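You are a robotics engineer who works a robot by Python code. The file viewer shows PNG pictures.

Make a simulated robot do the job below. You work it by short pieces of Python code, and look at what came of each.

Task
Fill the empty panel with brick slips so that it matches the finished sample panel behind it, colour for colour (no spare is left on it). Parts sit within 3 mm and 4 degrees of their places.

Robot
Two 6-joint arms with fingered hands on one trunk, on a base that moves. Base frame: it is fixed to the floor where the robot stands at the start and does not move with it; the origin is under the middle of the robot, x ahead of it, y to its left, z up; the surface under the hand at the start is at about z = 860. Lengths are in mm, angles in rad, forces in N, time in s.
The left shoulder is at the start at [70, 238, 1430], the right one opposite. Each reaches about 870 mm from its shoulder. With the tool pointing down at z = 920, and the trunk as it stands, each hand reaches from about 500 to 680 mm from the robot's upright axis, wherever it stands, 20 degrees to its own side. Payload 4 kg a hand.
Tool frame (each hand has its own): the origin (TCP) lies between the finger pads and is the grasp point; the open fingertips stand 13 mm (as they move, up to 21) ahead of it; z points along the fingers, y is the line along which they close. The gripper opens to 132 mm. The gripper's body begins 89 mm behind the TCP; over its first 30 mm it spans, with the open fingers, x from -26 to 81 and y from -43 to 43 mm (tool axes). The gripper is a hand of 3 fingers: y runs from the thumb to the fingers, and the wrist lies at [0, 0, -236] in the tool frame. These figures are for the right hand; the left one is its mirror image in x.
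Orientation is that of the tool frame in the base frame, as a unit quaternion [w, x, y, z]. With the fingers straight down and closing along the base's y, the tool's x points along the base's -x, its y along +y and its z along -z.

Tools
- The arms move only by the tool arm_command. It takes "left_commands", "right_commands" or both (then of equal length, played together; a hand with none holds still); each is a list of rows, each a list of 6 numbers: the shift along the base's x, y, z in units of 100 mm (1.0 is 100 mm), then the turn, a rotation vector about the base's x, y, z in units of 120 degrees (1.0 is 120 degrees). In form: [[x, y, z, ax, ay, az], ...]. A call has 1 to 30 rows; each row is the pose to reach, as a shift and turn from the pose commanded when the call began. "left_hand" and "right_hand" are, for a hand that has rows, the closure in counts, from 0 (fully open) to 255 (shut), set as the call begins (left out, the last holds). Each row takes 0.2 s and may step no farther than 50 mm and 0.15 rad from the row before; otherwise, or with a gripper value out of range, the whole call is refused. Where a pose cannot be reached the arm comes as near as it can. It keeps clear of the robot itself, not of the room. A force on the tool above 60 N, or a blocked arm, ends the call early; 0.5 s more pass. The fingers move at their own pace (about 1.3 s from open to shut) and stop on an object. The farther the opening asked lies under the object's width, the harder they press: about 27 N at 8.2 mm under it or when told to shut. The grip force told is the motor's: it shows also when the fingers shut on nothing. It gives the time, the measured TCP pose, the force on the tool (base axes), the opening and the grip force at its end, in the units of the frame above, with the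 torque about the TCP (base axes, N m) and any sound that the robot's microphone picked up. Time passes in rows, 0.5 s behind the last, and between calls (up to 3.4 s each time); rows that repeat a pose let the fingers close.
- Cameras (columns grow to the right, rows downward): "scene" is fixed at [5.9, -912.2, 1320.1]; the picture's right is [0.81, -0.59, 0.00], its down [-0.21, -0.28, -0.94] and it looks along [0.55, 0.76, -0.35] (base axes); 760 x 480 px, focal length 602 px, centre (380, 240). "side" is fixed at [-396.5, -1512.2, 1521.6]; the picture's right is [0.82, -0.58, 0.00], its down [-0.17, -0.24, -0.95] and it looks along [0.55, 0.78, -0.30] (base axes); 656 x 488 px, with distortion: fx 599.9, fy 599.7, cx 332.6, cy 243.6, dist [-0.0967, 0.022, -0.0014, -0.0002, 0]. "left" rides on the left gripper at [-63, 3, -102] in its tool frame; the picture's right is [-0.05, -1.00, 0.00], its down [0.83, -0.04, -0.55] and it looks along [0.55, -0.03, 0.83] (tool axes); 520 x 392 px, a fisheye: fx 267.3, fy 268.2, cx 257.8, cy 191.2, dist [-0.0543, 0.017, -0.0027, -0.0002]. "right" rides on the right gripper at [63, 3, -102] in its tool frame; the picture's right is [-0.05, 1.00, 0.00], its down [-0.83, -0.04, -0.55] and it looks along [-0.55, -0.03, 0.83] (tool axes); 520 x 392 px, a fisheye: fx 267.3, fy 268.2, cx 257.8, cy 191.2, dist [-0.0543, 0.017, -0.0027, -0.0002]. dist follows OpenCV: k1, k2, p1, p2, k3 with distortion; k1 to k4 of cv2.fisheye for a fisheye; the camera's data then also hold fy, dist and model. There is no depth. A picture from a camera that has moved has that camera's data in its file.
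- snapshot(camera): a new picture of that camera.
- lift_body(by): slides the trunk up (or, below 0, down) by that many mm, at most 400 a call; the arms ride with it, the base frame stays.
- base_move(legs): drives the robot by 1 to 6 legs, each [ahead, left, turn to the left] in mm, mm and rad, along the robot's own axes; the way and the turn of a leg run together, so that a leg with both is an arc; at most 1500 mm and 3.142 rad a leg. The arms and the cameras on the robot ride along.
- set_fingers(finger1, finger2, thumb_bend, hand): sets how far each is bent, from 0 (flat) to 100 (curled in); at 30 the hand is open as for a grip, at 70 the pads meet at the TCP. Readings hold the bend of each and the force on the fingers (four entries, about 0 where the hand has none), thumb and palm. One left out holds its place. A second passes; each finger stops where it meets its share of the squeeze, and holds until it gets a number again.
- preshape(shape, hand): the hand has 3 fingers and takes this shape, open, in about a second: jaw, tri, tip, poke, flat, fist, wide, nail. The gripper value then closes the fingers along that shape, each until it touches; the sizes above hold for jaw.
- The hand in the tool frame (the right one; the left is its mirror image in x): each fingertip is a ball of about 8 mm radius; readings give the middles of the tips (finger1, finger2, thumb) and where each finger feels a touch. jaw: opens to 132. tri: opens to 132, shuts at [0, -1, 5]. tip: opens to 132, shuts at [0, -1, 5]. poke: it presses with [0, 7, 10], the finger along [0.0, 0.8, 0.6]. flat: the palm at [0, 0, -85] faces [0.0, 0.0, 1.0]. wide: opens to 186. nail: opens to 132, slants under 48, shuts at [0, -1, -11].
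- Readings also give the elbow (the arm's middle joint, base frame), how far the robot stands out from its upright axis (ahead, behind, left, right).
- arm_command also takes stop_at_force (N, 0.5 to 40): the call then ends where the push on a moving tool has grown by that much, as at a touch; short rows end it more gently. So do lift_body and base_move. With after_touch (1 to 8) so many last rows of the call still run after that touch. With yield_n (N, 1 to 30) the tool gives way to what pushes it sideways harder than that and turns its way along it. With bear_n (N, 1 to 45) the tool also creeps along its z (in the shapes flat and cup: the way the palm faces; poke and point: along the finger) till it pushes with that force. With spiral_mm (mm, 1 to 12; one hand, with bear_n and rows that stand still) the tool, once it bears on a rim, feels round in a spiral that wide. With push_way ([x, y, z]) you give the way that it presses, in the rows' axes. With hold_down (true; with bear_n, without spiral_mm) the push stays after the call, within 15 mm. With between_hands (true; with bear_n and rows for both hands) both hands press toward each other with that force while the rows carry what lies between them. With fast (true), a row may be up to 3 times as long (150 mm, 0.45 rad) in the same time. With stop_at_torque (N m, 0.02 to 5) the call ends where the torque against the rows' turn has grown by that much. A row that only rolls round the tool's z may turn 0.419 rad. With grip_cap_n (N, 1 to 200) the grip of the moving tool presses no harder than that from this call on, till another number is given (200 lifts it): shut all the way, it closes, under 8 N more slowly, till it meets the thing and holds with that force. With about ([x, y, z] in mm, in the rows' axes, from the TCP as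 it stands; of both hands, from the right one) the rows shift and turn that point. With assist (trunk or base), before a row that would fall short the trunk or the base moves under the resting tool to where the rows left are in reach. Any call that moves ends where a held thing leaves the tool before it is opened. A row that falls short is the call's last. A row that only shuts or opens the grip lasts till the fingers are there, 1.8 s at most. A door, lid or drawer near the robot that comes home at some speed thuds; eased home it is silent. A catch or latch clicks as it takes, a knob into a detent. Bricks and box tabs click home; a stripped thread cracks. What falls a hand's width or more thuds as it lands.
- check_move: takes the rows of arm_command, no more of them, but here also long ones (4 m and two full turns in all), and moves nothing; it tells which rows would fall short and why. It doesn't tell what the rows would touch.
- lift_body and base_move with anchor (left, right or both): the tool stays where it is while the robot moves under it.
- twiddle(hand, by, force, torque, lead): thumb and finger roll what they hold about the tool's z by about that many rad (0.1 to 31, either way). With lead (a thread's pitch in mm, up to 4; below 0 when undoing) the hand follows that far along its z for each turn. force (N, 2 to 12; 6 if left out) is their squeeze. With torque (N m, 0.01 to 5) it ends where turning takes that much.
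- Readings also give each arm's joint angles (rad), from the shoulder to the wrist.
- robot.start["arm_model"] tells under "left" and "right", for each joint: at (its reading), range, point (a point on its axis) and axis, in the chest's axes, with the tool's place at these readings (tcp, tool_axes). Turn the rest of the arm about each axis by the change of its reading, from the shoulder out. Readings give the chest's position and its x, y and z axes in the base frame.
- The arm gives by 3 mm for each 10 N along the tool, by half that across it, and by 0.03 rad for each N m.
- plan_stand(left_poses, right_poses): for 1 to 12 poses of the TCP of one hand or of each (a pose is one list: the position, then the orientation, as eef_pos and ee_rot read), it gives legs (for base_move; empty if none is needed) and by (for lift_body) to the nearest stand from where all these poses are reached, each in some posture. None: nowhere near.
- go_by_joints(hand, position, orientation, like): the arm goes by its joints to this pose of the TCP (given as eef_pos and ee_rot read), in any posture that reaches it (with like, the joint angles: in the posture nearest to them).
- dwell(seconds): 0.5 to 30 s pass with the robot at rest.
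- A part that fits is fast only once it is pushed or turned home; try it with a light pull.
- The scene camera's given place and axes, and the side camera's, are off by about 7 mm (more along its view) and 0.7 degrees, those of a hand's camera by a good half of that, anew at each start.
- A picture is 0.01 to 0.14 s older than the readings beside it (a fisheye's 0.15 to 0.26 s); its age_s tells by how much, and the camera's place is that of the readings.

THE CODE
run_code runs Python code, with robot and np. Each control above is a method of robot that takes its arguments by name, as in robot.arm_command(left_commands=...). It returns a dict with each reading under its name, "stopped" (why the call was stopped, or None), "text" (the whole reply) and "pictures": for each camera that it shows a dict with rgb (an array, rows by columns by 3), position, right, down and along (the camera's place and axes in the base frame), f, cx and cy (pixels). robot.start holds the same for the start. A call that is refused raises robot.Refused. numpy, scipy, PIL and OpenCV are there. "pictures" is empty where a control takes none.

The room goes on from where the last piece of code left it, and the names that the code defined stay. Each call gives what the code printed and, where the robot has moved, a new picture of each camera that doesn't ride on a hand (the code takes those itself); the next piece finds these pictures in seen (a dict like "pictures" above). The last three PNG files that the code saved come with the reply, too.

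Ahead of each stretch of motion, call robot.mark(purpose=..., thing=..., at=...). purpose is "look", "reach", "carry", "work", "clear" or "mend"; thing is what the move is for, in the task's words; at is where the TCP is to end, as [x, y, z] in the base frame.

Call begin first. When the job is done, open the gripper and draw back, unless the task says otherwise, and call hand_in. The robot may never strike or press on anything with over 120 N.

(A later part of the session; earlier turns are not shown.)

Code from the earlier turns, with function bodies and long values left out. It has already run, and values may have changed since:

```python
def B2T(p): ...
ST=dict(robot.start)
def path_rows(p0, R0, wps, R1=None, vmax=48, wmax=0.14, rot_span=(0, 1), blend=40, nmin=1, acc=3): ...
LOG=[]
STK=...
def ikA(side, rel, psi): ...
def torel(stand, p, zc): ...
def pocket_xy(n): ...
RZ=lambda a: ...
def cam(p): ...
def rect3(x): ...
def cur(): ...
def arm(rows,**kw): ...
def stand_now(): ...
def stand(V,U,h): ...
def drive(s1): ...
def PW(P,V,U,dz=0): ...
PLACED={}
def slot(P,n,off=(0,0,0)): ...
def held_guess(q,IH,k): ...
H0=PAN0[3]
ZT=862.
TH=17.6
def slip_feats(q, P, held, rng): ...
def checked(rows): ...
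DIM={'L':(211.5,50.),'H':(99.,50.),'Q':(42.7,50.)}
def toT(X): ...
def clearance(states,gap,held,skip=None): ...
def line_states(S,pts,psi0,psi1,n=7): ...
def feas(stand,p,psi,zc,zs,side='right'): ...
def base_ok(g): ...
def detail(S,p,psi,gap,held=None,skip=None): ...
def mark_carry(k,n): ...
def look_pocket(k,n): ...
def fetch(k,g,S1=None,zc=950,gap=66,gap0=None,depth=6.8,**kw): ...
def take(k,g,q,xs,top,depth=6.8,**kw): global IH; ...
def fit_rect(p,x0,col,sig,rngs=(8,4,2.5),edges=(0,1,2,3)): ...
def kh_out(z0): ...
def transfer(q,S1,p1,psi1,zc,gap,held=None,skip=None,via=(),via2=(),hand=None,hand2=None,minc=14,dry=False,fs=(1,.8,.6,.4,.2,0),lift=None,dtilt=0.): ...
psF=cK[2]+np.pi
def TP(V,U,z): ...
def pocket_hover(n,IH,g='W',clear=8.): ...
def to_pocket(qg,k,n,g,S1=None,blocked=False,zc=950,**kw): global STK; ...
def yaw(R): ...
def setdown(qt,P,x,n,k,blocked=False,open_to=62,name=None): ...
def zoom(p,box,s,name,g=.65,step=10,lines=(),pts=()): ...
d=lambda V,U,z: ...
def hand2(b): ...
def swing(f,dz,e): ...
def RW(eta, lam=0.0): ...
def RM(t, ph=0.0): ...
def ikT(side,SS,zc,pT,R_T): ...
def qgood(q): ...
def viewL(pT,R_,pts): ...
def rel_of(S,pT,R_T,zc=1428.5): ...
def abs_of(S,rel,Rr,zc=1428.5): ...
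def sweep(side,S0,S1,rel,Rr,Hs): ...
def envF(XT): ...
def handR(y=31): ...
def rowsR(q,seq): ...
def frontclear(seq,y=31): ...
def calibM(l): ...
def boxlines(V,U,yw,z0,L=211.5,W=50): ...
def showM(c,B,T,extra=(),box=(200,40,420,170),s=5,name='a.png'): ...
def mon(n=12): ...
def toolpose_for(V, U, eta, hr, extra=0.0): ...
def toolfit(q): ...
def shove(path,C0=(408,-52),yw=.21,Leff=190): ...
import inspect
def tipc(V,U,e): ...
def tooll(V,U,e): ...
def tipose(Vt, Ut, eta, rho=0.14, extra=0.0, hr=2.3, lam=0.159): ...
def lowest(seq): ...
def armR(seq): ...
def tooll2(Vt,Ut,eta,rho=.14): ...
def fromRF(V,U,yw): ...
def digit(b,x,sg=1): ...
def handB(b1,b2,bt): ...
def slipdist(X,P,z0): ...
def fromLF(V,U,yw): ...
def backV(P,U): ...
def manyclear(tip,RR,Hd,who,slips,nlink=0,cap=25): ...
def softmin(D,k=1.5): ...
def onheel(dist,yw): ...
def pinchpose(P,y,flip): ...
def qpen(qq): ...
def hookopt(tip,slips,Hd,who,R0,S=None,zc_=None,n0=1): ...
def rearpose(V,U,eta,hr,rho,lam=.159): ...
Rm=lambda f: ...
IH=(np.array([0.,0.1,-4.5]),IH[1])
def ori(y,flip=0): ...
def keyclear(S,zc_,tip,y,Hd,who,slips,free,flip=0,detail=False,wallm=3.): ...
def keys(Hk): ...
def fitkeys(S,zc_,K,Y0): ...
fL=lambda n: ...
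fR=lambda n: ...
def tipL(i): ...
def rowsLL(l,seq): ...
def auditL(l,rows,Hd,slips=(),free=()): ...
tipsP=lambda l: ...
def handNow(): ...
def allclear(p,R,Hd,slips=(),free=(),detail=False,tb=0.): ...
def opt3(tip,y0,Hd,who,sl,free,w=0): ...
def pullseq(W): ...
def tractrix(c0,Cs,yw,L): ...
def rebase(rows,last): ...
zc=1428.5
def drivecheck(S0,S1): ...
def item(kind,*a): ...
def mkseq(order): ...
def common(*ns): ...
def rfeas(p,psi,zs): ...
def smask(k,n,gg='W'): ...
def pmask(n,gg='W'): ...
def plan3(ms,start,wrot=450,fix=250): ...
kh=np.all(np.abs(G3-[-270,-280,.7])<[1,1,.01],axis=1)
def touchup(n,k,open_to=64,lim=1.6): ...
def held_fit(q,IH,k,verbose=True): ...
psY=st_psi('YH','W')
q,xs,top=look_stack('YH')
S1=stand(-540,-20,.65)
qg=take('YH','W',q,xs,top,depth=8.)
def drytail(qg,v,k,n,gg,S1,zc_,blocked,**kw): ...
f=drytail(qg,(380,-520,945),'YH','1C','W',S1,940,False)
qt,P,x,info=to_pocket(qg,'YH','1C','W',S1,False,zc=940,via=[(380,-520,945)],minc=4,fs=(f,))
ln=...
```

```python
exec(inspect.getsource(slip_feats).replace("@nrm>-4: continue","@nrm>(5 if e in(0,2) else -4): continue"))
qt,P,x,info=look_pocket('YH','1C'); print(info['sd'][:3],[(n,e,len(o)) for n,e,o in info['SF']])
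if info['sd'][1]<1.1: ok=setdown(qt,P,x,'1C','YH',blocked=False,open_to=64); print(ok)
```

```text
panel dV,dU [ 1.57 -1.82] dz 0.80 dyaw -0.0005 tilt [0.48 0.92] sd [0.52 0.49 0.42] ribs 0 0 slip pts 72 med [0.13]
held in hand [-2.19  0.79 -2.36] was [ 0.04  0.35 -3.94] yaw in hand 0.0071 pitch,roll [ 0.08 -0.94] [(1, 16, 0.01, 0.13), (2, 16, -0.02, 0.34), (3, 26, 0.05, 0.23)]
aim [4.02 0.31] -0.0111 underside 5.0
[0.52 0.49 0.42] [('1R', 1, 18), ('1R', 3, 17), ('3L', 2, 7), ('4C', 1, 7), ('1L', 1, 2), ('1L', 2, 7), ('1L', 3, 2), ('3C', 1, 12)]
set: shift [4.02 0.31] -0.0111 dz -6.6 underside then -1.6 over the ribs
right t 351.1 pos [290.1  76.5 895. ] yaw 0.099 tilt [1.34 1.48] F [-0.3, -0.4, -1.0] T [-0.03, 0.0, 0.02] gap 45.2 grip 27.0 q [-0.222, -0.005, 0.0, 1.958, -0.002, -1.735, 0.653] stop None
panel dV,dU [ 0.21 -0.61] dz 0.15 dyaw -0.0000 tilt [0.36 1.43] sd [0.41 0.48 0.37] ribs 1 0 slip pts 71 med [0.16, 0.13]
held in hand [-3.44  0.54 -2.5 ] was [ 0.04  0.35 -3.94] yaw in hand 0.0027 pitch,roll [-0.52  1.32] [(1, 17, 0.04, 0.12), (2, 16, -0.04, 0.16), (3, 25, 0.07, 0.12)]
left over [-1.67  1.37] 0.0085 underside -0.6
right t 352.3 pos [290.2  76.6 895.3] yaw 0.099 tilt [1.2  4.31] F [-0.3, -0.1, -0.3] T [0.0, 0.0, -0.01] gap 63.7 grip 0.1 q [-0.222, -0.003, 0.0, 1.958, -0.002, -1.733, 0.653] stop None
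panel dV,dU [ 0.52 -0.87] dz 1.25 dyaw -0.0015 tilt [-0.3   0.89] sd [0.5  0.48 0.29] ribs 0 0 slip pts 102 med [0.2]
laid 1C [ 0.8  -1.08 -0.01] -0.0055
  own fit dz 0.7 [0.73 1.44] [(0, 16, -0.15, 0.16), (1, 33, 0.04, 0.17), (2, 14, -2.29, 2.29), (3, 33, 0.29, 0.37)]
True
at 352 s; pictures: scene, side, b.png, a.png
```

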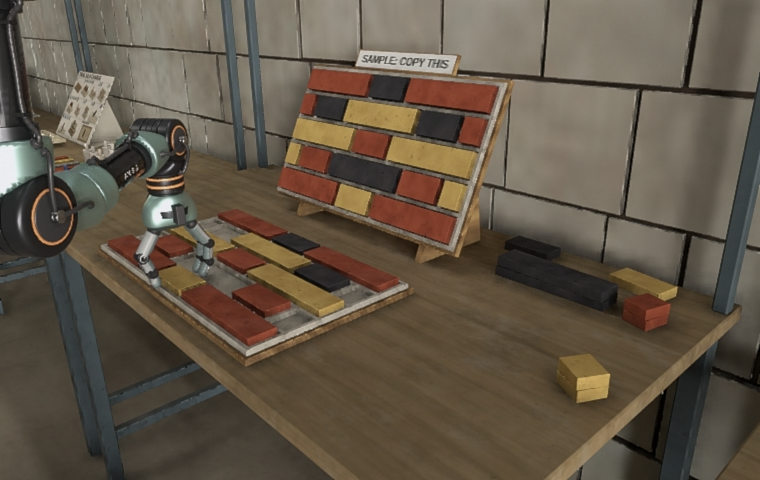

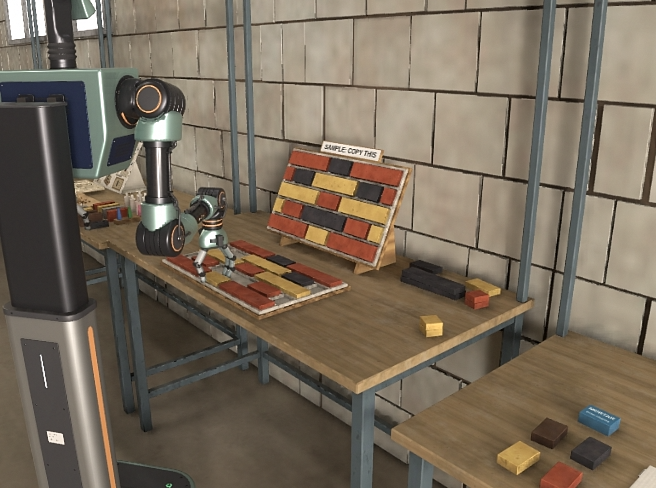

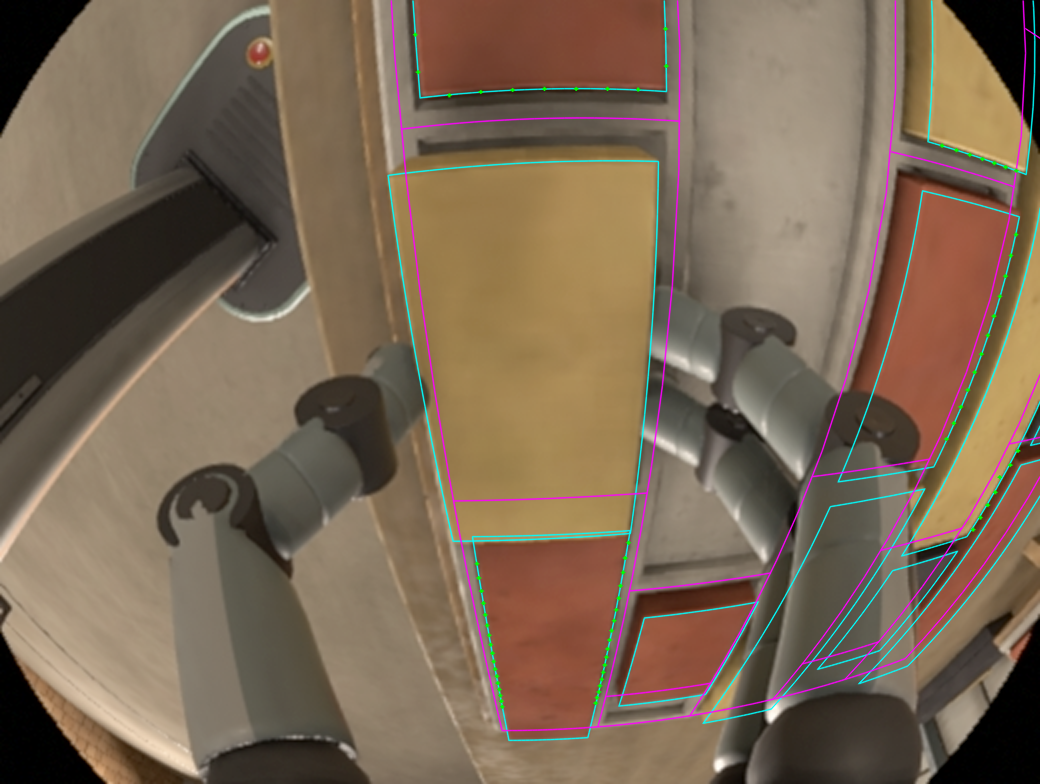

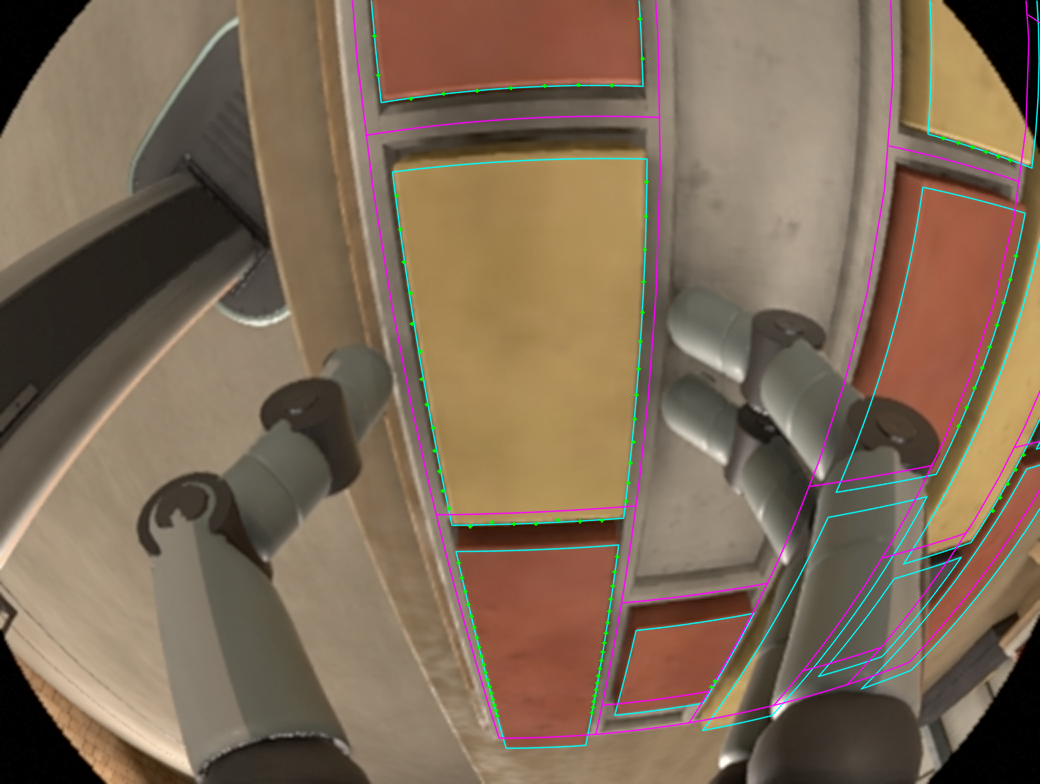

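```python
ms=[('KL',smask('KL',2)),('2C',pmask('2C')),('KH',kh),('4L',pmask('4L')),('RQ2',smask('RQ',2)),('4LL',pmask('4LL')),('RQ1',smask('RQ',1)),('4RR',pmask('4RR')),('YQ2',smask('YQ',2)),('2RR',pmask('2RR')),('YQ1',smask('YQ',1)),('2LL',pmask('2LL'))]
out,tot=plan3([m for n,m in ms],stand_now()); print(tot,list(zip([n for n,m in ms],out)))
S1=stand(*out[0]); assert drivecheck(stand_now(),S1)
q,xs,top=fetch('KL','W',S1,zc=936,hand=66,via2=[(290,-450,936)])
```

```text
5439 [('KL', (-360.0, -180.0, 0.65)), ('2C', (-500.0, -60.0, 0.7)), ('KH', (-270.0, -280.0, 0.7)), ('4L', (-400.0, -260.0, 1.05)), ('RQ2', (-340.0, -300.0, 0.55)), ('4LL', (-400.0, -160.0, 1.05)), ('RQ1', (-260.0, -180.0, 0.35)), ('4RR', (-400.0, -80.0, 0.2)), ('YQ2', (-400.0, -80.0, 0.2)), ('2RR', (-400.0, -80.0, 0.2)), ('YQ1', (-400.0, -100.0, 0.2)), ('2LL', (-540.0, -40.0, 0.95))]
base ok True left {}
clearance (33.0, 'panel') share before the drive 1
right t 355.1 pos [ 552.  -186.9  936.2] yaw 0.074 tilt [2.62 5.75] F [0.3, 0.8, 0.3] T [-0.03, -0.04, -0.01] gap 65.2 grip 0.0 q [-0.215, 1.098, 0.0, 1.367, 1.15, -1.26, 0.487] stop None
drive [  47.53 -239.01    0.  ] aim [  75.8  -128.04    0.76] got [77.0, -133.7, 0.749] t 357.6 stop None
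right t 359.1 pos [ 816.9 -313.5  936.4] yaw 0.072 tilt [1.16 7.12] F [-0.5, -0.6, 0.2] T [0.0, 0.01, -0.01] gap 65.2 grip 0.0 q [0.202, 0.899, 0.0, 1.025, 0.892, -1.421, 0.255] stop None
KL [ 819.4  -311.35    0.07  897.63] moved [ 2.78  5.07 -0.01] dz 0.4 [(1, 45, -0.02, 0.31), (2, 4, 0.35, 0.6), (3, 41, 0.0, 0.11)]
at 359 s; pictures: scene, side, a.png
```

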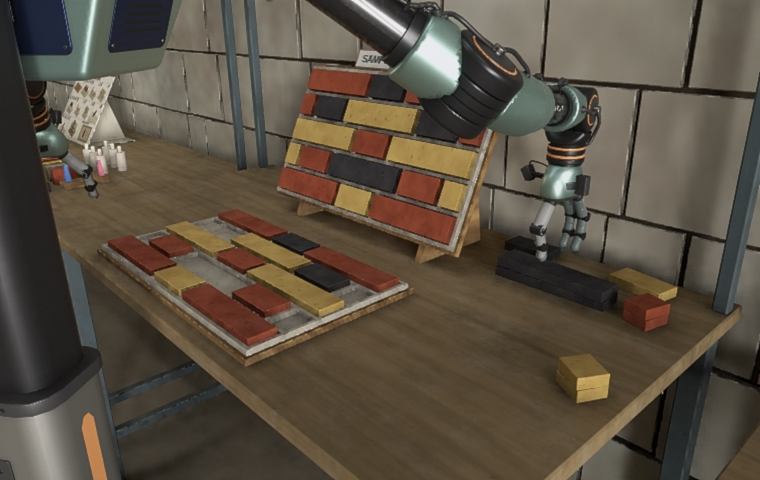

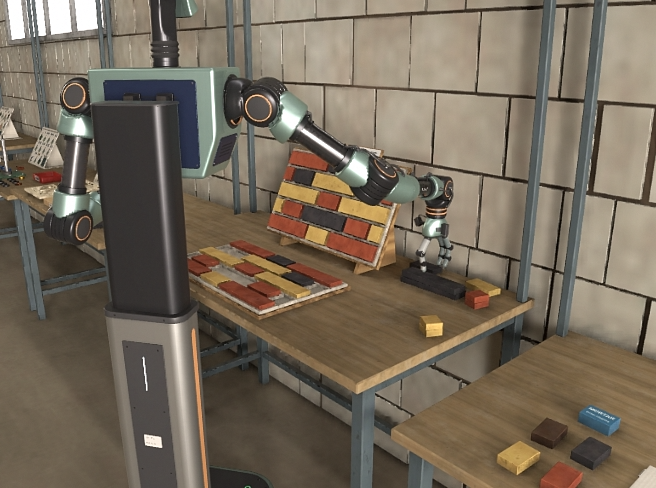

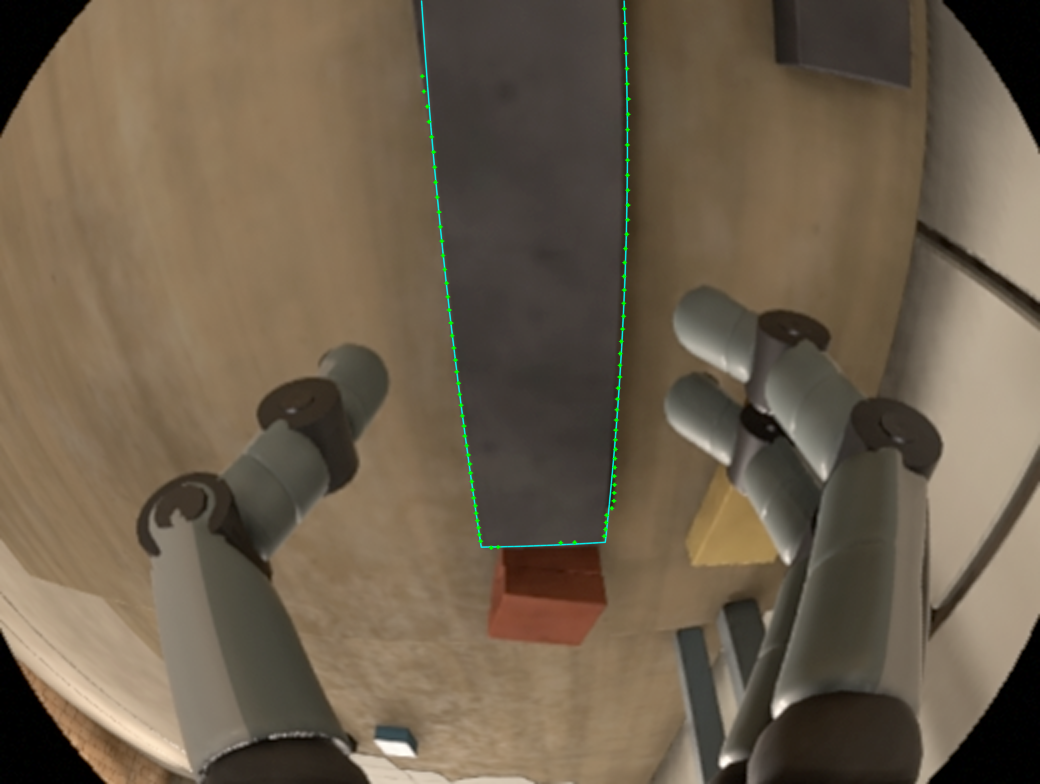

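```python
qg=take('KL','W',q,xs,top,depth=7.8)
xg=held_guess(qg,IH,'KL'); zoom(qg,(215,285,325,345),9,'b.png',g=.5,lines=[rect3(xg)[[0,1,2,3,0]]])
```

```text
grasp shift [  2.2    2.74 -41.61] -0.004
right t 360.3 pos [ 817.3 -311.9  895. ] yaw 0.072 tilt [-0.31  8.48] F [-1.1, -0.1, -0.1] T [0.01, 0.02, -0.01] gap 65.2 grip 0.1 q [0.288, 0.808, 0.0, 0.852, 0.799, -1.342, 0.166] stop None
right t 362.0 pos [ 817.7 -313.2  895.3] yaw 0.072 tilt [-0.2   5.65] F [0.4, -0.1, 0.1] T [0.05, -0.06, -0.01] gap 44.9 grip 27.2 q [0.278, 0.812, 0.0, 0.86, 0.805, -1.34, 0.169] stop None
in hand [-1.22  0.56 -1.55] yaw -0.0025 [(1, 33, 0.02, 0.39), (2, 8, -0.03, 0.32), (3, 40, 0.03, 0.09)] tips [[11.3, 31.4, 5.3], [-12.2, 29.7, 4.9], [-0.2, -30.0, 3.0]] [12.4, 12.4, 0.0, 0.0, 25.0, 0.0]
at 362 s; pictures: scene, side, a.png, b.png
```

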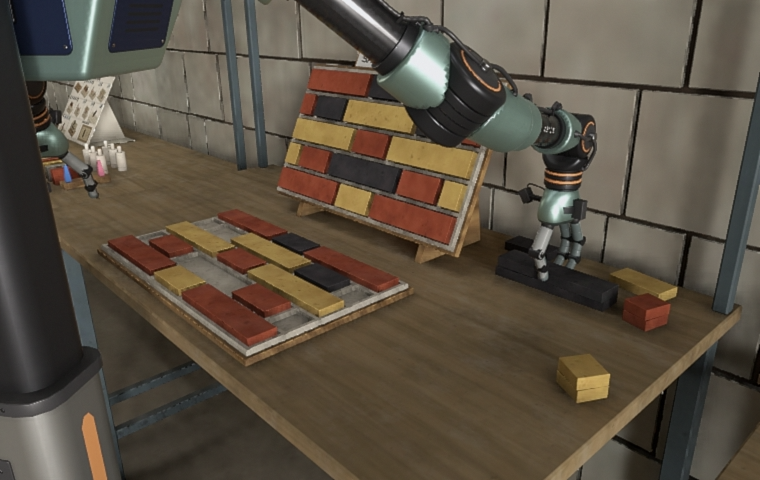

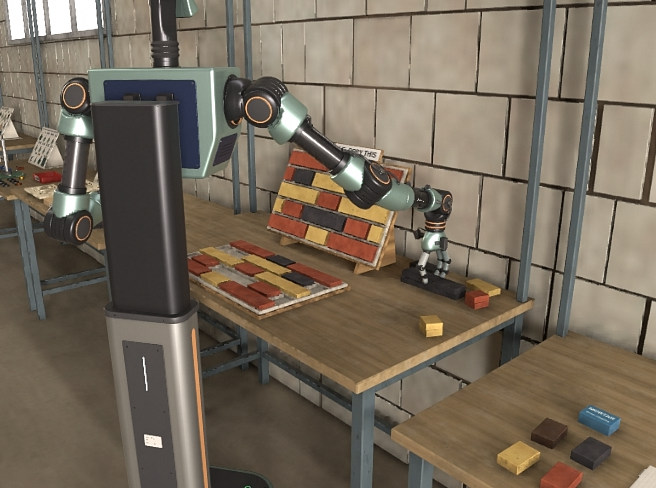

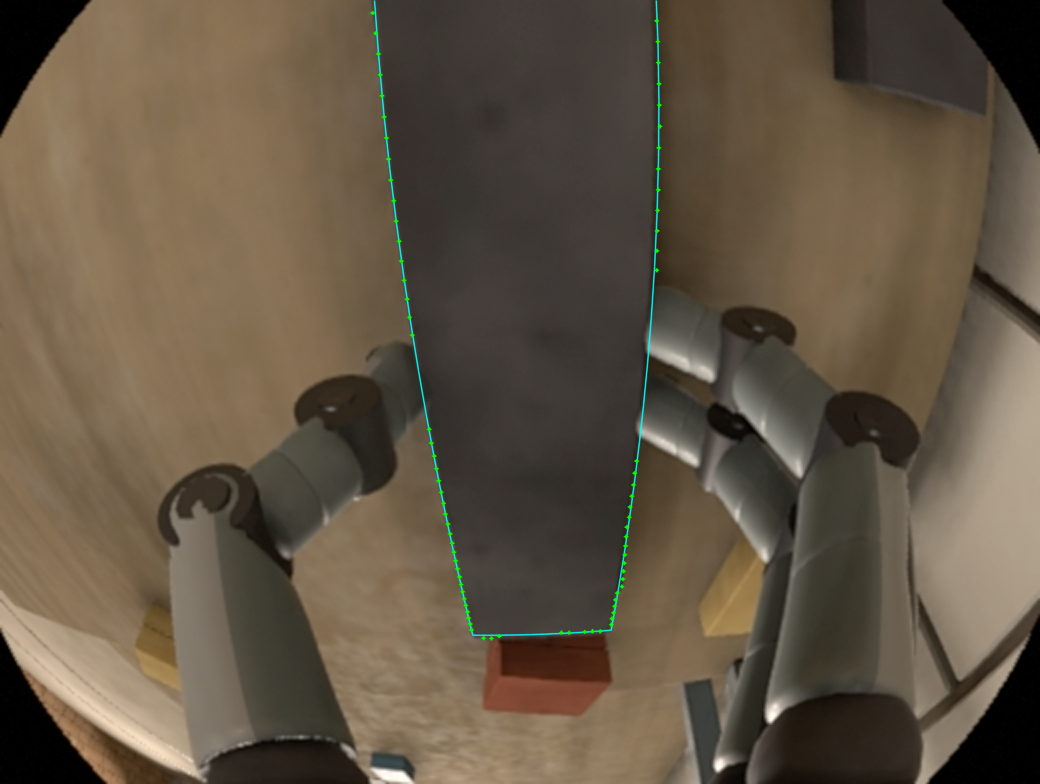

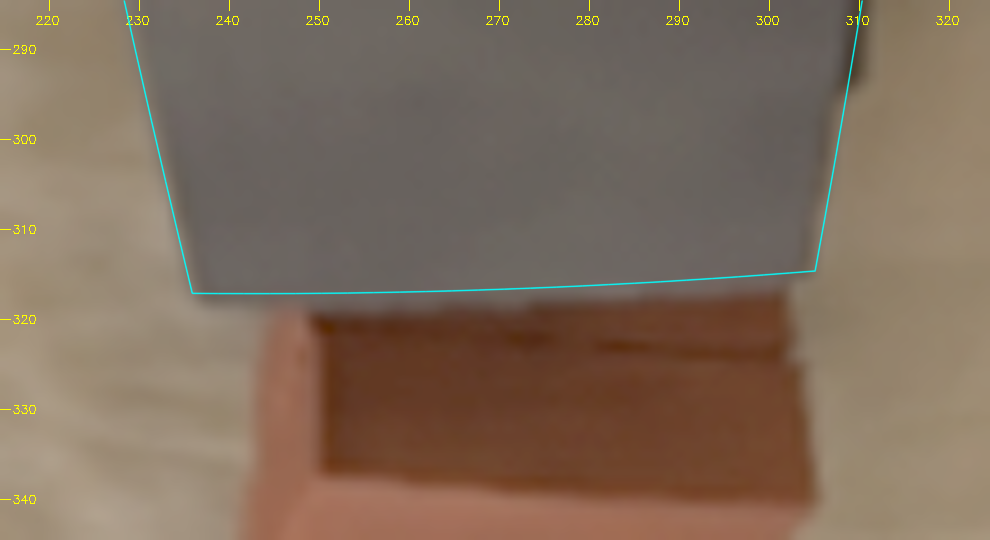

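```python
IH=(np.array([-4.,.4,-1.4]),IH[1])
S1=stand(-500,-70,.7); assert feas(S1,pocket_xy('2C'),H0,zc,(899,935))[0] and drivecheck(stand_now(),S1)
f=drytail(qg,(215,-450,936),'KL','2C','W',S1,934,True); print(f)
qt,P,x,info=to_pocket(qg,'KL','2C','W',S1,True,zc=934,via=[(215,-450,936)],fs=(f,)); print(info['sd'][:3])
zoom(qt,(215,285,325,345),9,'a.png',g=.5,lines=[rect3(x)[[0,1,2,3,0]]])
```

```text
base ok True left {}
clearance (-999, 'reach [ 677. -334.  936.] [-0.78  1.51 -0.    1.67  1.41 -0.8   0.81]') share before the drive 1
clearance (-999, 'reach [ 677. -334.  936.] [-0.78  1.51 -0.    1.67  1.41 -0.8   0.81]') share before the drive 0.8
clearance (-999, 'reach [ 677. -334.  936.] [-0.78  1.51 -0.    1.67  1.41 -0.8   0.81]') share before the drive 0.6
clearance (-999, 'reach [ 677. -334.  936.] [-0.78  1.51 -0.    1.67  1.41 -0.8   0.81]') share before the drive 0.4
clearance (-999, 'reach [ 677. -334.  936.] [-0.78  1.51 -0.    1.67  1.41 -0.8   0.81]') share before the drive 0.2
clearance (-999, 'reach [ 677. -334.  934.] [-0.73  1.45 -0.    1.66  1.37 -0.85  0.8 ]') share before the drive 0
None
Traceback (most recent call last):
  File "code228", line 5, in <module>
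    qt,P,x,info=to_pocket(qg,'KL','2C','W',S1,True,zc=934,via=[(215,-450,936)],fs=(f,)); print(info['sd'][:3])
                ~~~~~~~~~^^^^^^^^^^^^^^^^^^^^^^^^^^^^^^^^^^^^^^^^^^^^^^^^^^^^^^^^^^^^^^
  File "code82", line 11, in to_pocket
    try: transfer(qg,S1,tgt,psi,zc,held[1]-5,held,**kw)
         ~~~~~~~~^^^^^^^^^^^^^^^^^^^^^^^^^^^^^^^^^^^^^^
  File "code63", line 17, in transfer
    pm=a+f*(b-a); sm=psi0+f*(pb-psi0); first=[up]+via+([pm] if f>0 else []);
         ~^^~~~~
TypeError: unsupported operand type(s) for *: 'NoneType' and 'float'
at 362 s; pictures: none, as the robot has not moved
```

```python
STK['KL']['n']=2
import io,contextlib
def tryway(qg,k,n,gg,S1,zc_,blocked,via,f,via2=(),lift=None):
    tgt,psi=pocket_hover(n,IH,gg,clear=14. if blocked else 7.); L_,W_=DIM[k[1]]; b=io.StringIO(); STK[k]['n']-=1
    try:
        with contextlib.redirect_stdout(b): transfer(qg,S1,tgt,psi,zc_,W_-5,(L_,W_),dry=True,fs=(f,),via=via,via2=via2,minc=-9999,lift=lift)
    finally: STK[k]['n']+=1
    return eval(b.getvalue().split('clearance ')[1].split(' share')[0])
for S in [(-500,-70,.7),(-530,-130,.78),(-560,-150,.8),(-580,-100,.7),(-600,-120,.72)]:
    print(S,feas(stand(*S),pocket_xy('2C'),H0,zc,(899,935))[0])
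    for v in [(290,-440),(265,-420),(245,-400),(300,-455)]:
        print('   ',v,[(f,)+tuple(str(a)[:6] for a in tryway(qg,'KL','2C','W',stand(*S),934,True,[v],f)) for f in (0,.2,.5)])
```

```text
(-500, -70, 0.7) True
    (290, -440) [(0, '-12.0', 'sample'), (0.2, '-17.0', 'sample'), (0.5, '-16.9', 'sample')]
    (265, -420) [(0, '-9.2', 'sample'), (0.2, '-11.8', 'sample'), (0.5, '-10.0', 'sample')]
    (245, -400) [(0, '-6.7', 'sample'), (0.2, '-6.6', 'sample'), (0.5, '-6.6', 'sample')]
    (300, -455) [(0, '-9.8', 'sample'), (0.2, '-15.0', 'sample'), (0.5, '-11.1', 'sample')]
(-530, -130, 0.78) True
    (290, -440) [(0, '-11.9', 'sample'), (0.2, '-22.1', 'sample'), (0.5, '-19.5', 'sample')]
    (265, -420) [(0, '-8.8', 'sample'), (0.2, '-16.5', 'sample'), (0.5, '-11.1', 'sample')]
    (245, -400) [(0, '-6.7', 'sample'), (0.2, '-7.4', 'sample'), (0.5, '-6.1', 'sample')]
    (300, -455) [(0, '-2.6', 'sample'), (0.2, '-18.6', 'sample'), (0.5, '-23.0', 'sample')]
(-560, -150, 0.8) True
    (290, -440) [(0, '-5.2', 'sample'), (0.2, '-21.3', 'sample'), (0.5, '-24.6', 'sample')]
    (265, -420) [(0, '-5.1', 'sample'), (0.2, '-17.0', 'sample'), (0.5, '-15.4', 'sample')]
    (245, -400) [(0, '-6.7', 'sample'), (0.2, '-8.6', 'sample'), (0.5, '-6.6', 'sample')]
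    (300, -455) [(0, '3.6', 'sample'), (0.2, '-14.1', 'sample'), (0.5, '-20.9', 'sample')]
(-580, -100, 0.7) True
    (290, -440) [(0, '4.6', 'sample'), (0.2, '-21.8', 'sample'), (0.5, '-22.8', 'sample')]
    (265, -420) [(0, '-0.0', 'sample'), (0.2, '-17.3', 'sample'), (0.5, '-13.4', 'sample')]
    (245, -400) [(0, '-6.7', 'sample'), (0.2, '-7.8', 'sample'), (0.5, '-6.6', 'sample')]
    (300, -455) [(0, '11.1', 'sample'), (0.2, '-14.6', 'sample'), (0.5, '-20.4', 'sample')]
(-600, -120, 0.72) True
    (290, -440) [(0, '9.1', 'sample'), (0.2, '-17.3', 'sample'), (0.5, '-21.6', 'sample')]
    (265, -420) [(0, '2.3', 'sample'), (0.2, '-19.2', 'sample'), (0.5, '-17.5', 'sample')]
    (245, -400) [(0, '-6.7', 'sample'), (0.2, '-8.7', 'sample'), (0.5, '-6.7', 'sample')]
    (300, -455) [(0, '13.4', 'sample'), (0.2, '-10.1', 'sample'), (0.5, '-24.4', 'sample')]
at 362 s; pictures: none, as the robot has not moved
```

```python
S1=stand(-500,-75,.7); S0=stand_now(); psi0=yaw(qg['tR'])
for v,a in [((290,-435),.4),((290,-435),.55),((280,-425),.55),((300,-440),.7)]:
    fq=dict(qg); fq['tp']=TP(*v,934); fq['tR']=RZ(a)@qg['tR']; STK['KL']['n']=1
    c1=clearance(line_states(S0,[np.r_[qg['tp'][:2],925],fq['tp']],psi0,psi0+a),45,(211.5,50)); STK['KL']['n']=2
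    print(v,a,c1,tryway(fq,'KL','2C','W',S1,934,True,[],0,lift=934),ikA('right',torel(S0,fq['tp'],zc),psi0+a-S0[2]).round(2))
```

```text
(290, -435) 0.4 (26.4, 'KL') (9.6, 'sample') [[-0.13  1.01 -0.    1.37  1.05 -1.33  0.1 ]]
(290, -435) 0.55 (26.4, 'KL') (22.0, 'sample') [[-0.13  1.01 -0.    1.37  1.05 -1.33 -0.05]]
(280, -425) 0.55 (21.8, 'sample') (24.1, 'sample') [[-0.17  1.02 -0.    1.42  1.04 -1.33 -0.  ]]
(300, -440) 0.7 (26.4, 'KL') (19.5, 'sample') [[-0.09  1.   -0.    1.31  1.03 -1.35 -0.25]]
at 362 s; pictures: none, as the robot has not moved
```

```python
def finish_carry(k,n,gg,S1,blocked,zc_,via2=()):
    assert ST['right_grasp_force']>12 and ST['right_finger_gap']>35,'grip lost'
    if S1 is not None: drive(S1); assert ST['stopped'] is None
    q=cur(); tgt,psi=pocket_hover(n,IH,gg,clear=15. if blocked else 8.); w=[TP(*v) for v in via2]+[np.r_[tgt[:2],zc_],tgt]
    rows=path_rows(q['tp'],q['tR'],w,np.array([0,0,(psi-yaw(q['tR'])+np.pi)%(2*np.pi)-np.pi]),blend=[60]*len(via2)+[min(20,.8*(zc_-tgt[2]))],rot_span=(0,.85),nmin=3)
    arm(checked(rows)); return look_pocket(k,n)
assert drivecheck(stand_now(),S1)
mark_carry('KL','2C'); STK['KL']['n']=1
rows=path_rows(qg['tp'],qg['tR'],[np.r_[qg['tp'][:2],932],TP(283,-428,936)],np.array([0,0,.57]),blend=22,rot_span=(.25,1),nmin=6)
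arm(checked(rows))
qt,P,x,info=finish_carry('KL','2C','W',S1,True,934); print(info['sd'][:3])
zoom(qt,(215,285,325,345),9,'a.png',g=.5,lines=[rect3(x)[[0,1,2,3,0]]])
```

```text
base ok True left {}
right t 363.9 pos [ 742.  -304.5  937.7] yaw 0.646 tilt [-3.58  1.78] F [0.1, 0.2, -3.5] T [0.02, 0.0, -0.01] gap 45.0 grip 27.4 q [-0.194, 1.056, 0.0, 1.445, 1.084, -1.316, -0.007] stop None
drive [-41.37 174.01   0.06] aim [-74.75 -38.82   0.81] got [-71.1, -41.6, 0.813] t 366.0 stop None
right t 369.0 pos [351.6  86.8 908.7] yaw 0.110 tilt [-4.47  4.  ] F [-1.1, -0.5, -3.4] T [0.05, 0.04, -0.01] gap 45.0 grip 27.5 q [-0.099, -0.049, 0.0, 1.89, -0.045, -1.789, 0.693] stop None
panel dV,dU [ 0.81 -1.57] dz -0.22 dyaw 0.0001 tilt [-0.87 -0.24] sd [0.43 0.45 0.32] ribs 0 0 slip pts 84 med [0.16]
held in hand [-4.72  0.42 -0.2 ] was [-4.   0.4 -1.4] yaw in hand -0.0029 pitch,roll [4.72 4.22] [(1, 34, 0.02, 0.13), (2, 16, -0.09, 0.13), (3, 37, 0.13, 0.33)]
aim [ 0.2  -1.01] 0.0019 underside 11.9
[0.43 0.45 0.32]
at 369 s; pictures: scene, side, b.png, a.png
```

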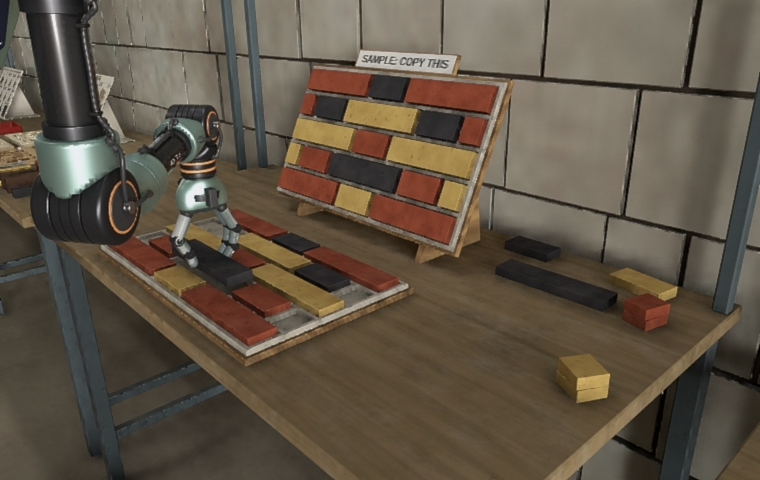

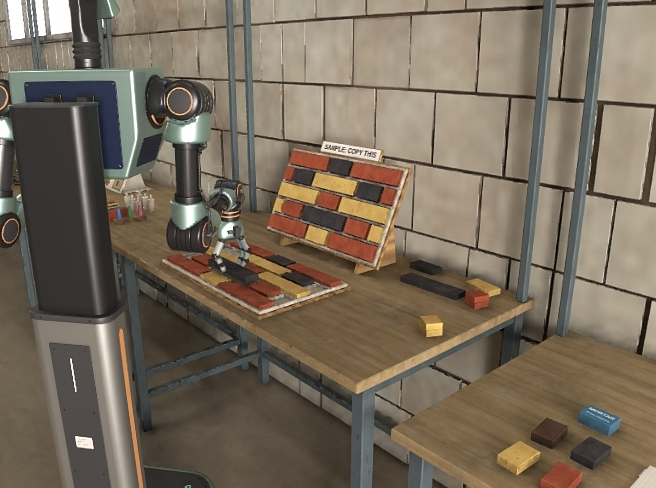

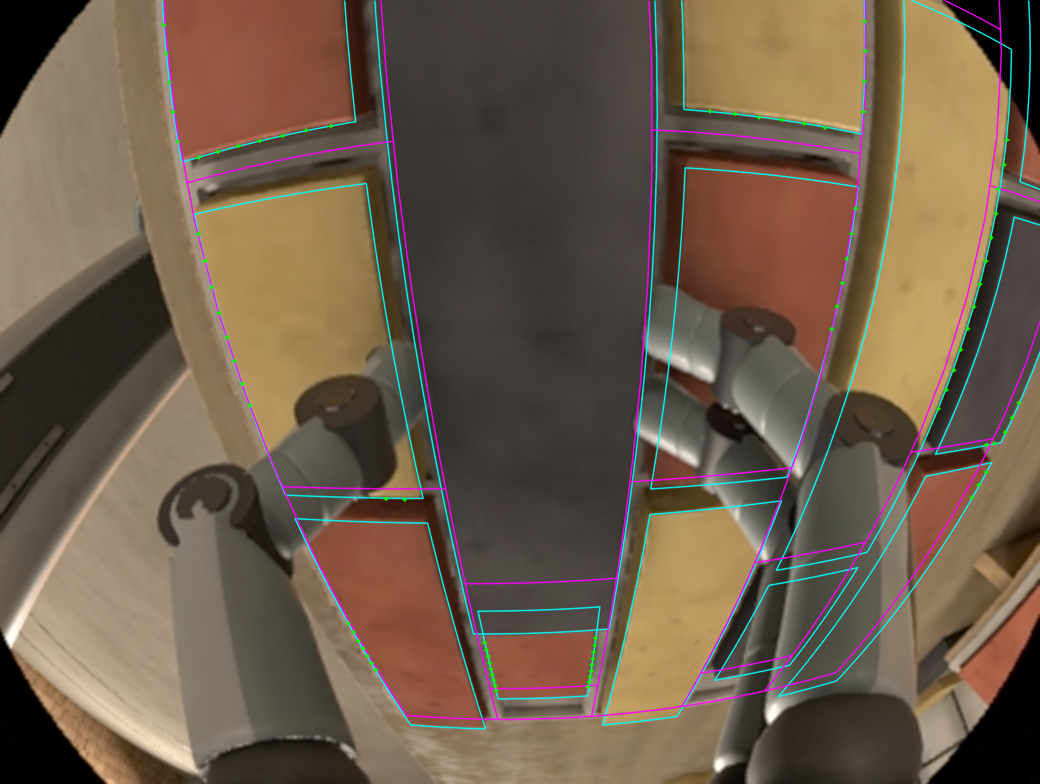

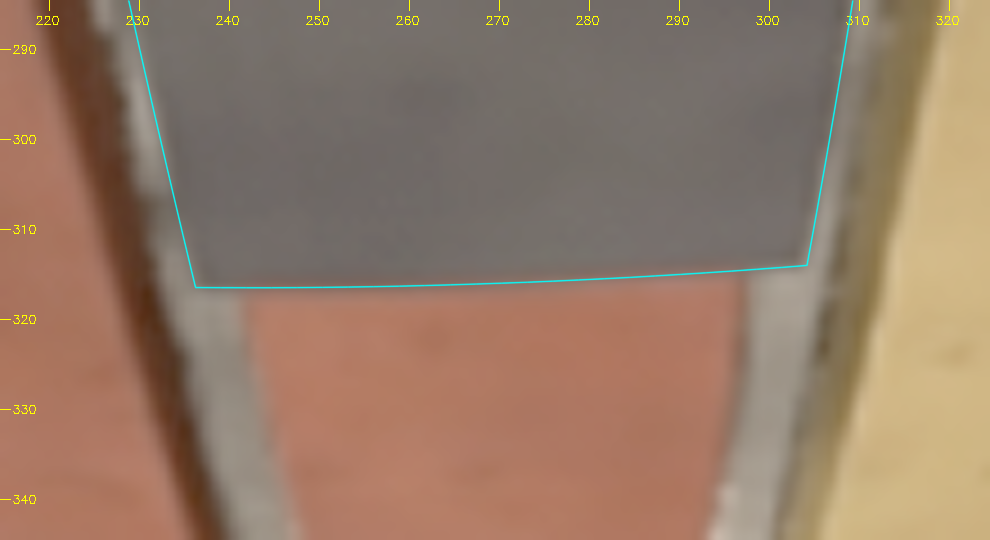

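```python
ok=setdown(qt,P,x,'2C','KL',blocked=True,open_to=62); print(ok)
```

```text
set: shift [ 0.2  -1.01] 0.0019 dz -5.7 underside then 6.3 over the ribs
right t 369.9 pos [352.8  85.5 904.1] yaw 0.110 tilt [-4.31  1.18] F [-0.2, 0.4, -4.0] T [-0.01, -0.02, 0.0] gap 45.0 grip 26.6 q [-0.105, -0.044, 0.0, 1.88, -0.04, -1.773, 0.695] stop None
panel dV,dU [ 0.98 -0.4 ] dz 0.48 dyaw 0.0005 tilt [-0.23 -0.03] sd [0.42 0.44 0.31] ribs 0 0 slip pts 82 med [0.1]
held in hand [-4.33  0.41 -0.4 ] was [-4.   0.4 -1.4] yaw in hand -0.0028 pitch,roll [2.83 4.1 ] [(1, 34, 0.01, 0.13), (2, 16, -0.08, 0.12), (3, 41, 0.0, 0.14)]
left over [-0.9   1.35] 0.0022 underside 6.6
right t 371.1 pos [353.   85.7 904.3] yaw 0.110 tilt [-4.47  4.  ] F [0.6, -1.0, 0.2] T [-0.05, -0.02, 0.01] gap 61.1 grip 0.1 q [-0.103, -0.044, 0.0, 1.878, -0.04, -1.773, 0.695] stop None
panel dV,dU [ 1.11 -0.67] dz 0.97 dyaw 0.0002 tilt [-1.42 -0.54] sd [0.41 0.4  0.25] ribs 0 0 slip pts 143 med [0.16]
laid 2C [-0.76 -0.03 -0.  ] -0.0020
  own fit dz 0.2 [-0.77 -0.3 ] [(1, 36, -0.0, 0.16), (3, 47, 0.02, 0.17)]
True
at 371 s; pictures: scene, side, a.png
```

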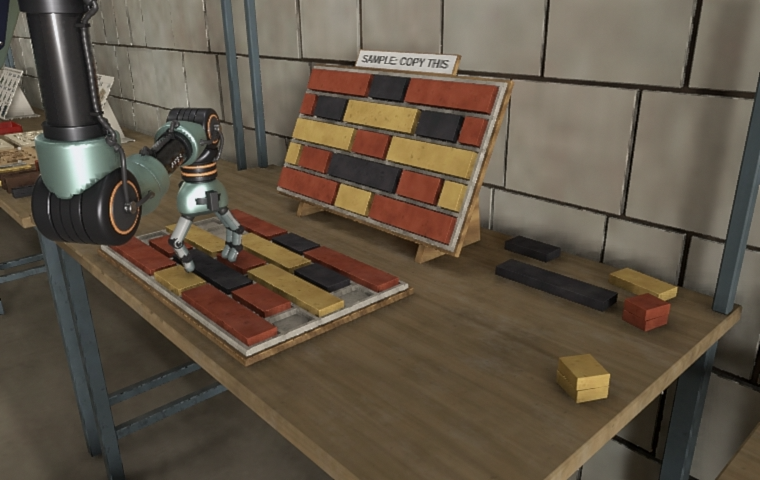

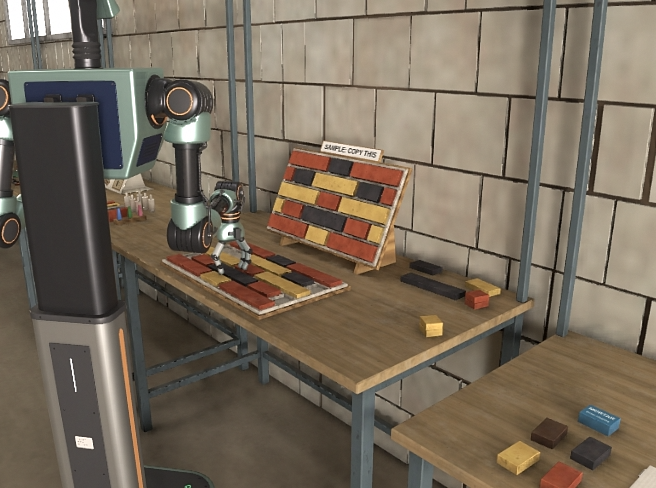

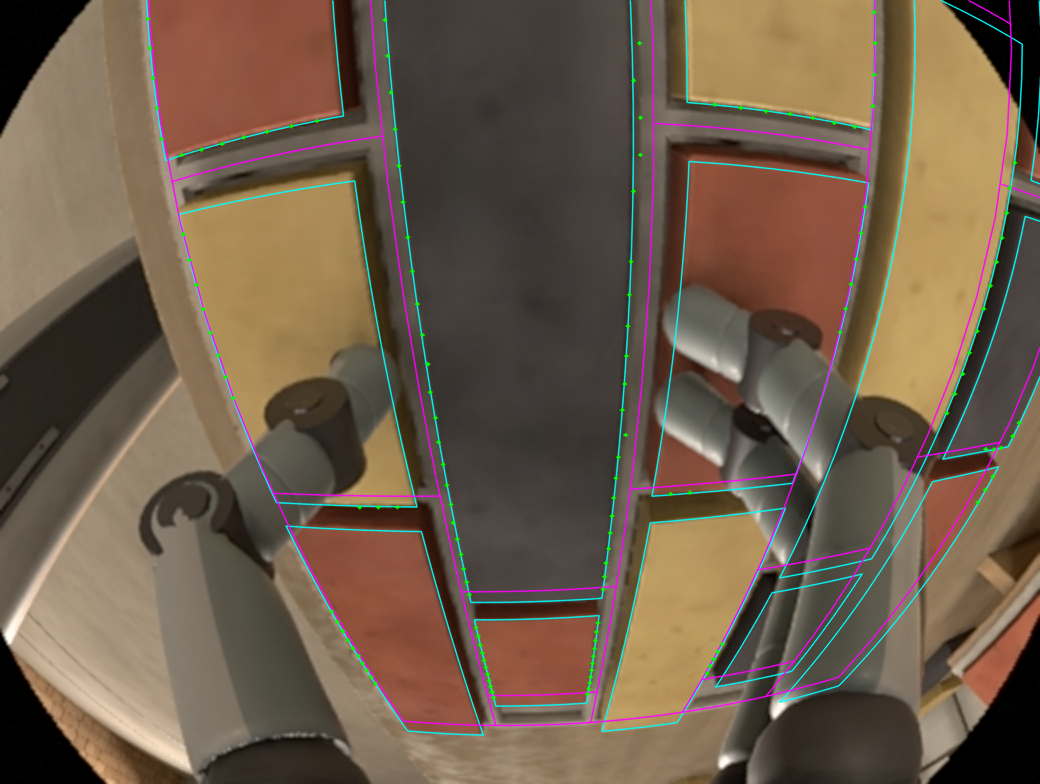

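```python
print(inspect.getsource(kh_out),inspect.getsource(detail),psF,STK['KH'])
cands=[p for p in LOG if p.get('cam')=='right' and 'tp' in p and np.linalg.norm(toT(p['tp'])[0]-[239,-377,952])<12]; print(len(cands))
pk_=cam(cands[-1]); xk,ii,EE=fit_rect(pk_,[*STK['KH']['c'][:2],STK['KH']['c'][2]+.08,ZT+TH,*DIM['H'],0,0],'K',[6,6,.1,.5,.05,.05,1e-4,1e-4],rngs=(10,5,3),edges=(0,1,2,3)); print(B2T(xk[:2]),xk[2]-H0,ii)
zoom(pk_,(270,265,390,345),8,'a.png',g=.5,lines=[rect3(xk)[[0,1,2,3,0]]])
for S in [(-272,-282,.72),(-262,-282,.7),(-258,-275,.72),(-250,-262,.7),(-265,-270,.8)]:
    s=stand(*S); print(S,base_ok(np.array([S])),[(ikA('right',torel(s,TP(470,u,z),zc),psF-s[2])[0].round(2),detail(s,TP(470,u,z),psF,62,None,'KH')) for u,z in [(-345,876),(-348,920)]])
```

```text
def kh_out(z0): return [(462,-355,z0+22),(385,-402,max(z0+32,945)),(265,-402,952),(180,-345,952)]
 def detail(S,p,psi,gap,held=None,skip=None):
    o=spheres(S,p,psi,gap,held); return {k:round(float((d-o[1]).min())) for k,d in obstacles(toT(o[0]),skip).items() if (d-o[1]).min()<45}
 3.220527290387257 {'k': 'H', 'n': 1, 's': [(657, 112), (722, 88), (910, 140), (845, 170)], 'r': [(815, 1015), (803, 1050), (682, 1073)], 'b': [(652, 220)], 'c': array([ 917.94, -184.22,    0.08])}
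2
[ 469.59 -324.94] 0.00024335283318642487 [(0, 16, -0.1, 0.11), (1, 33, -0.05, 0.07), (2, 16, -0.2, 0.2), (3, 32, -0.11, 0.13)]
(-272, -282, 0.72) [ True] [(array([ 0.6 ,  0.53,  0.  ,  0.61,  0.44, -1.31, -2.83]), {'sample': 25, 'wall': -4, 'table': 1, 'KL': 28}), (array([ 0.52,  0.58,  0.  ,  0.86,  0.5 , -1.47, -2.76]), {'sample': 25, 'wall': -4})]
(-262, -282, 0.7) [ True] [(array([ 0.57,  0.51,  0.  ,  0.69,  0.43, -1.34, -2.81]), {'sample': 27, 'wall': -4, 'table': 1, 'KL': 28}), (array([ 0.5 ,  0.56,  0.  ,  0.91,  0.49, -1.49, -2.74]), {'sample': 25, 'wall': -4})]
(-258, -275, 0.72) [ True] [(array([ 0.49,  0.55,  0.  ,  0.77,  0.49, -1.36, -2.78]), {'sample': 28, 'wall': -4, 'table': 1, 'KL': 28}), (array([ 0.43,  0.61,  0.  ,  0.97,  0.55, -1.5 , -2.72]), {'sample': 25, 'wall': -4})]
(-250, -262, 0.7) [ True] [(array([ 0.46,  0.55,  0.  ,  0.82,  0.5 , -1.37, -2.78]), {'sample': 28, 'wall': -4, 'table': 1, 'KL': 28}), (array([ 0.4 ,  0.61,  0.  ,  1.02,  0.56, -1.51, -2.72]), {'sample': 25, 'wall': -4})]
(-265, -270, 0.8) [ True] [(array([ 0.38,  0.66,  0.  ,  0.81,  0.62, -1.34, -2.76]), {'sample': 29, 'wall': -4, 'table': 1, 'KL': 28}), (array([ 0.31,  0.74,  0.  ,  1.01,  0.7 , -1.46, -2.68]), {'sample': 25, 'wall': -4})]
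at 371 s; pictures: a.png
```

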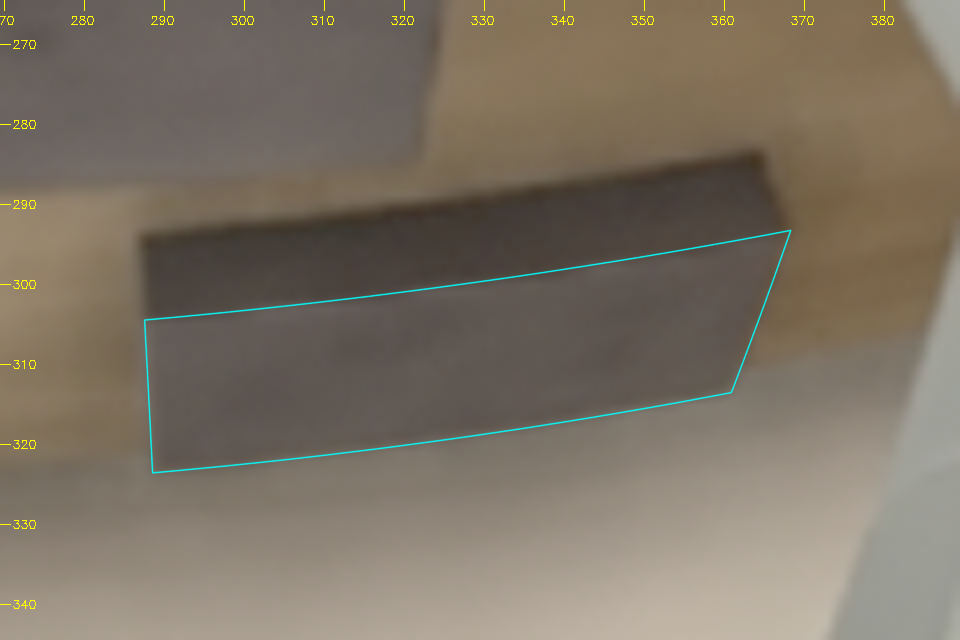

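```python
STK['KH']['c']=xk[:3].copy(); S1=stand(-260,-276,.74); print(drivecheck(stand_now(),S1))
for ps in (H0,H0+np.pi):
    for u in (-325,-335,-343):
        print(round(ps,2),u,[detail(S1,TP(468,u,z),ps,62,None,'KH') for z in (876,920)])
    print('   way',[detail(S1,TP(*v),ps,62,None,'KH') for v in [(200,-365,935),(275,-400,935),(330,-405,935),(385,-400,930),(430,-375,925)]])
```

```text
base ok True left {}
True
0.11 -325 [{'sample': 10, 'wall': -2, 'table': 1, 'support': 24, 'KL': 29}, {'sample': 9, 'wall': -2, 'support': 24}]
0.11 -335 [{'sample': 19, 'wall': -2, 'table': 1, 'support': 34, 'KL': 27}, {'sample': 16, 'wall': -2, 'support': 34}]
0.11 -343 [{'sample': 26, 'wall': -2, 'table': 1, 'support': 42, 'KL': 26}, {'sample': 21, 'wall': -2, 'support': 42}]
   way [{}, {'sample': 25, 'KL': 45}, {'sample': 14, 'KL': 42}, {'sample': 22, 'KL': 37}, {'sample': 29, 'wall': 36, 'KL': 33}]
3.25 -325 [{'sample': 10, 'wall': -2, 'table': 1, 'KL': 26}, {'sample': 9, 'wall': -2}]
3.25 -335 [{'sample': 19, 'wall': -2, 'table': 1, 'KL': 26}, {'sample': 16, 'wall': -2}]
3.25 -343 [{'sample': 26, 'wall': -2, 'table': 1, 'KL': 27}, {'sample': 21, 'wall': -2}]
   way [{}, {}, {'KL': 42}, {'KL': 37}, {'sample': 29, 'wall': 36, 'KL': 33}]
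at 371 s; pictures: none, as the robot has not moved
```

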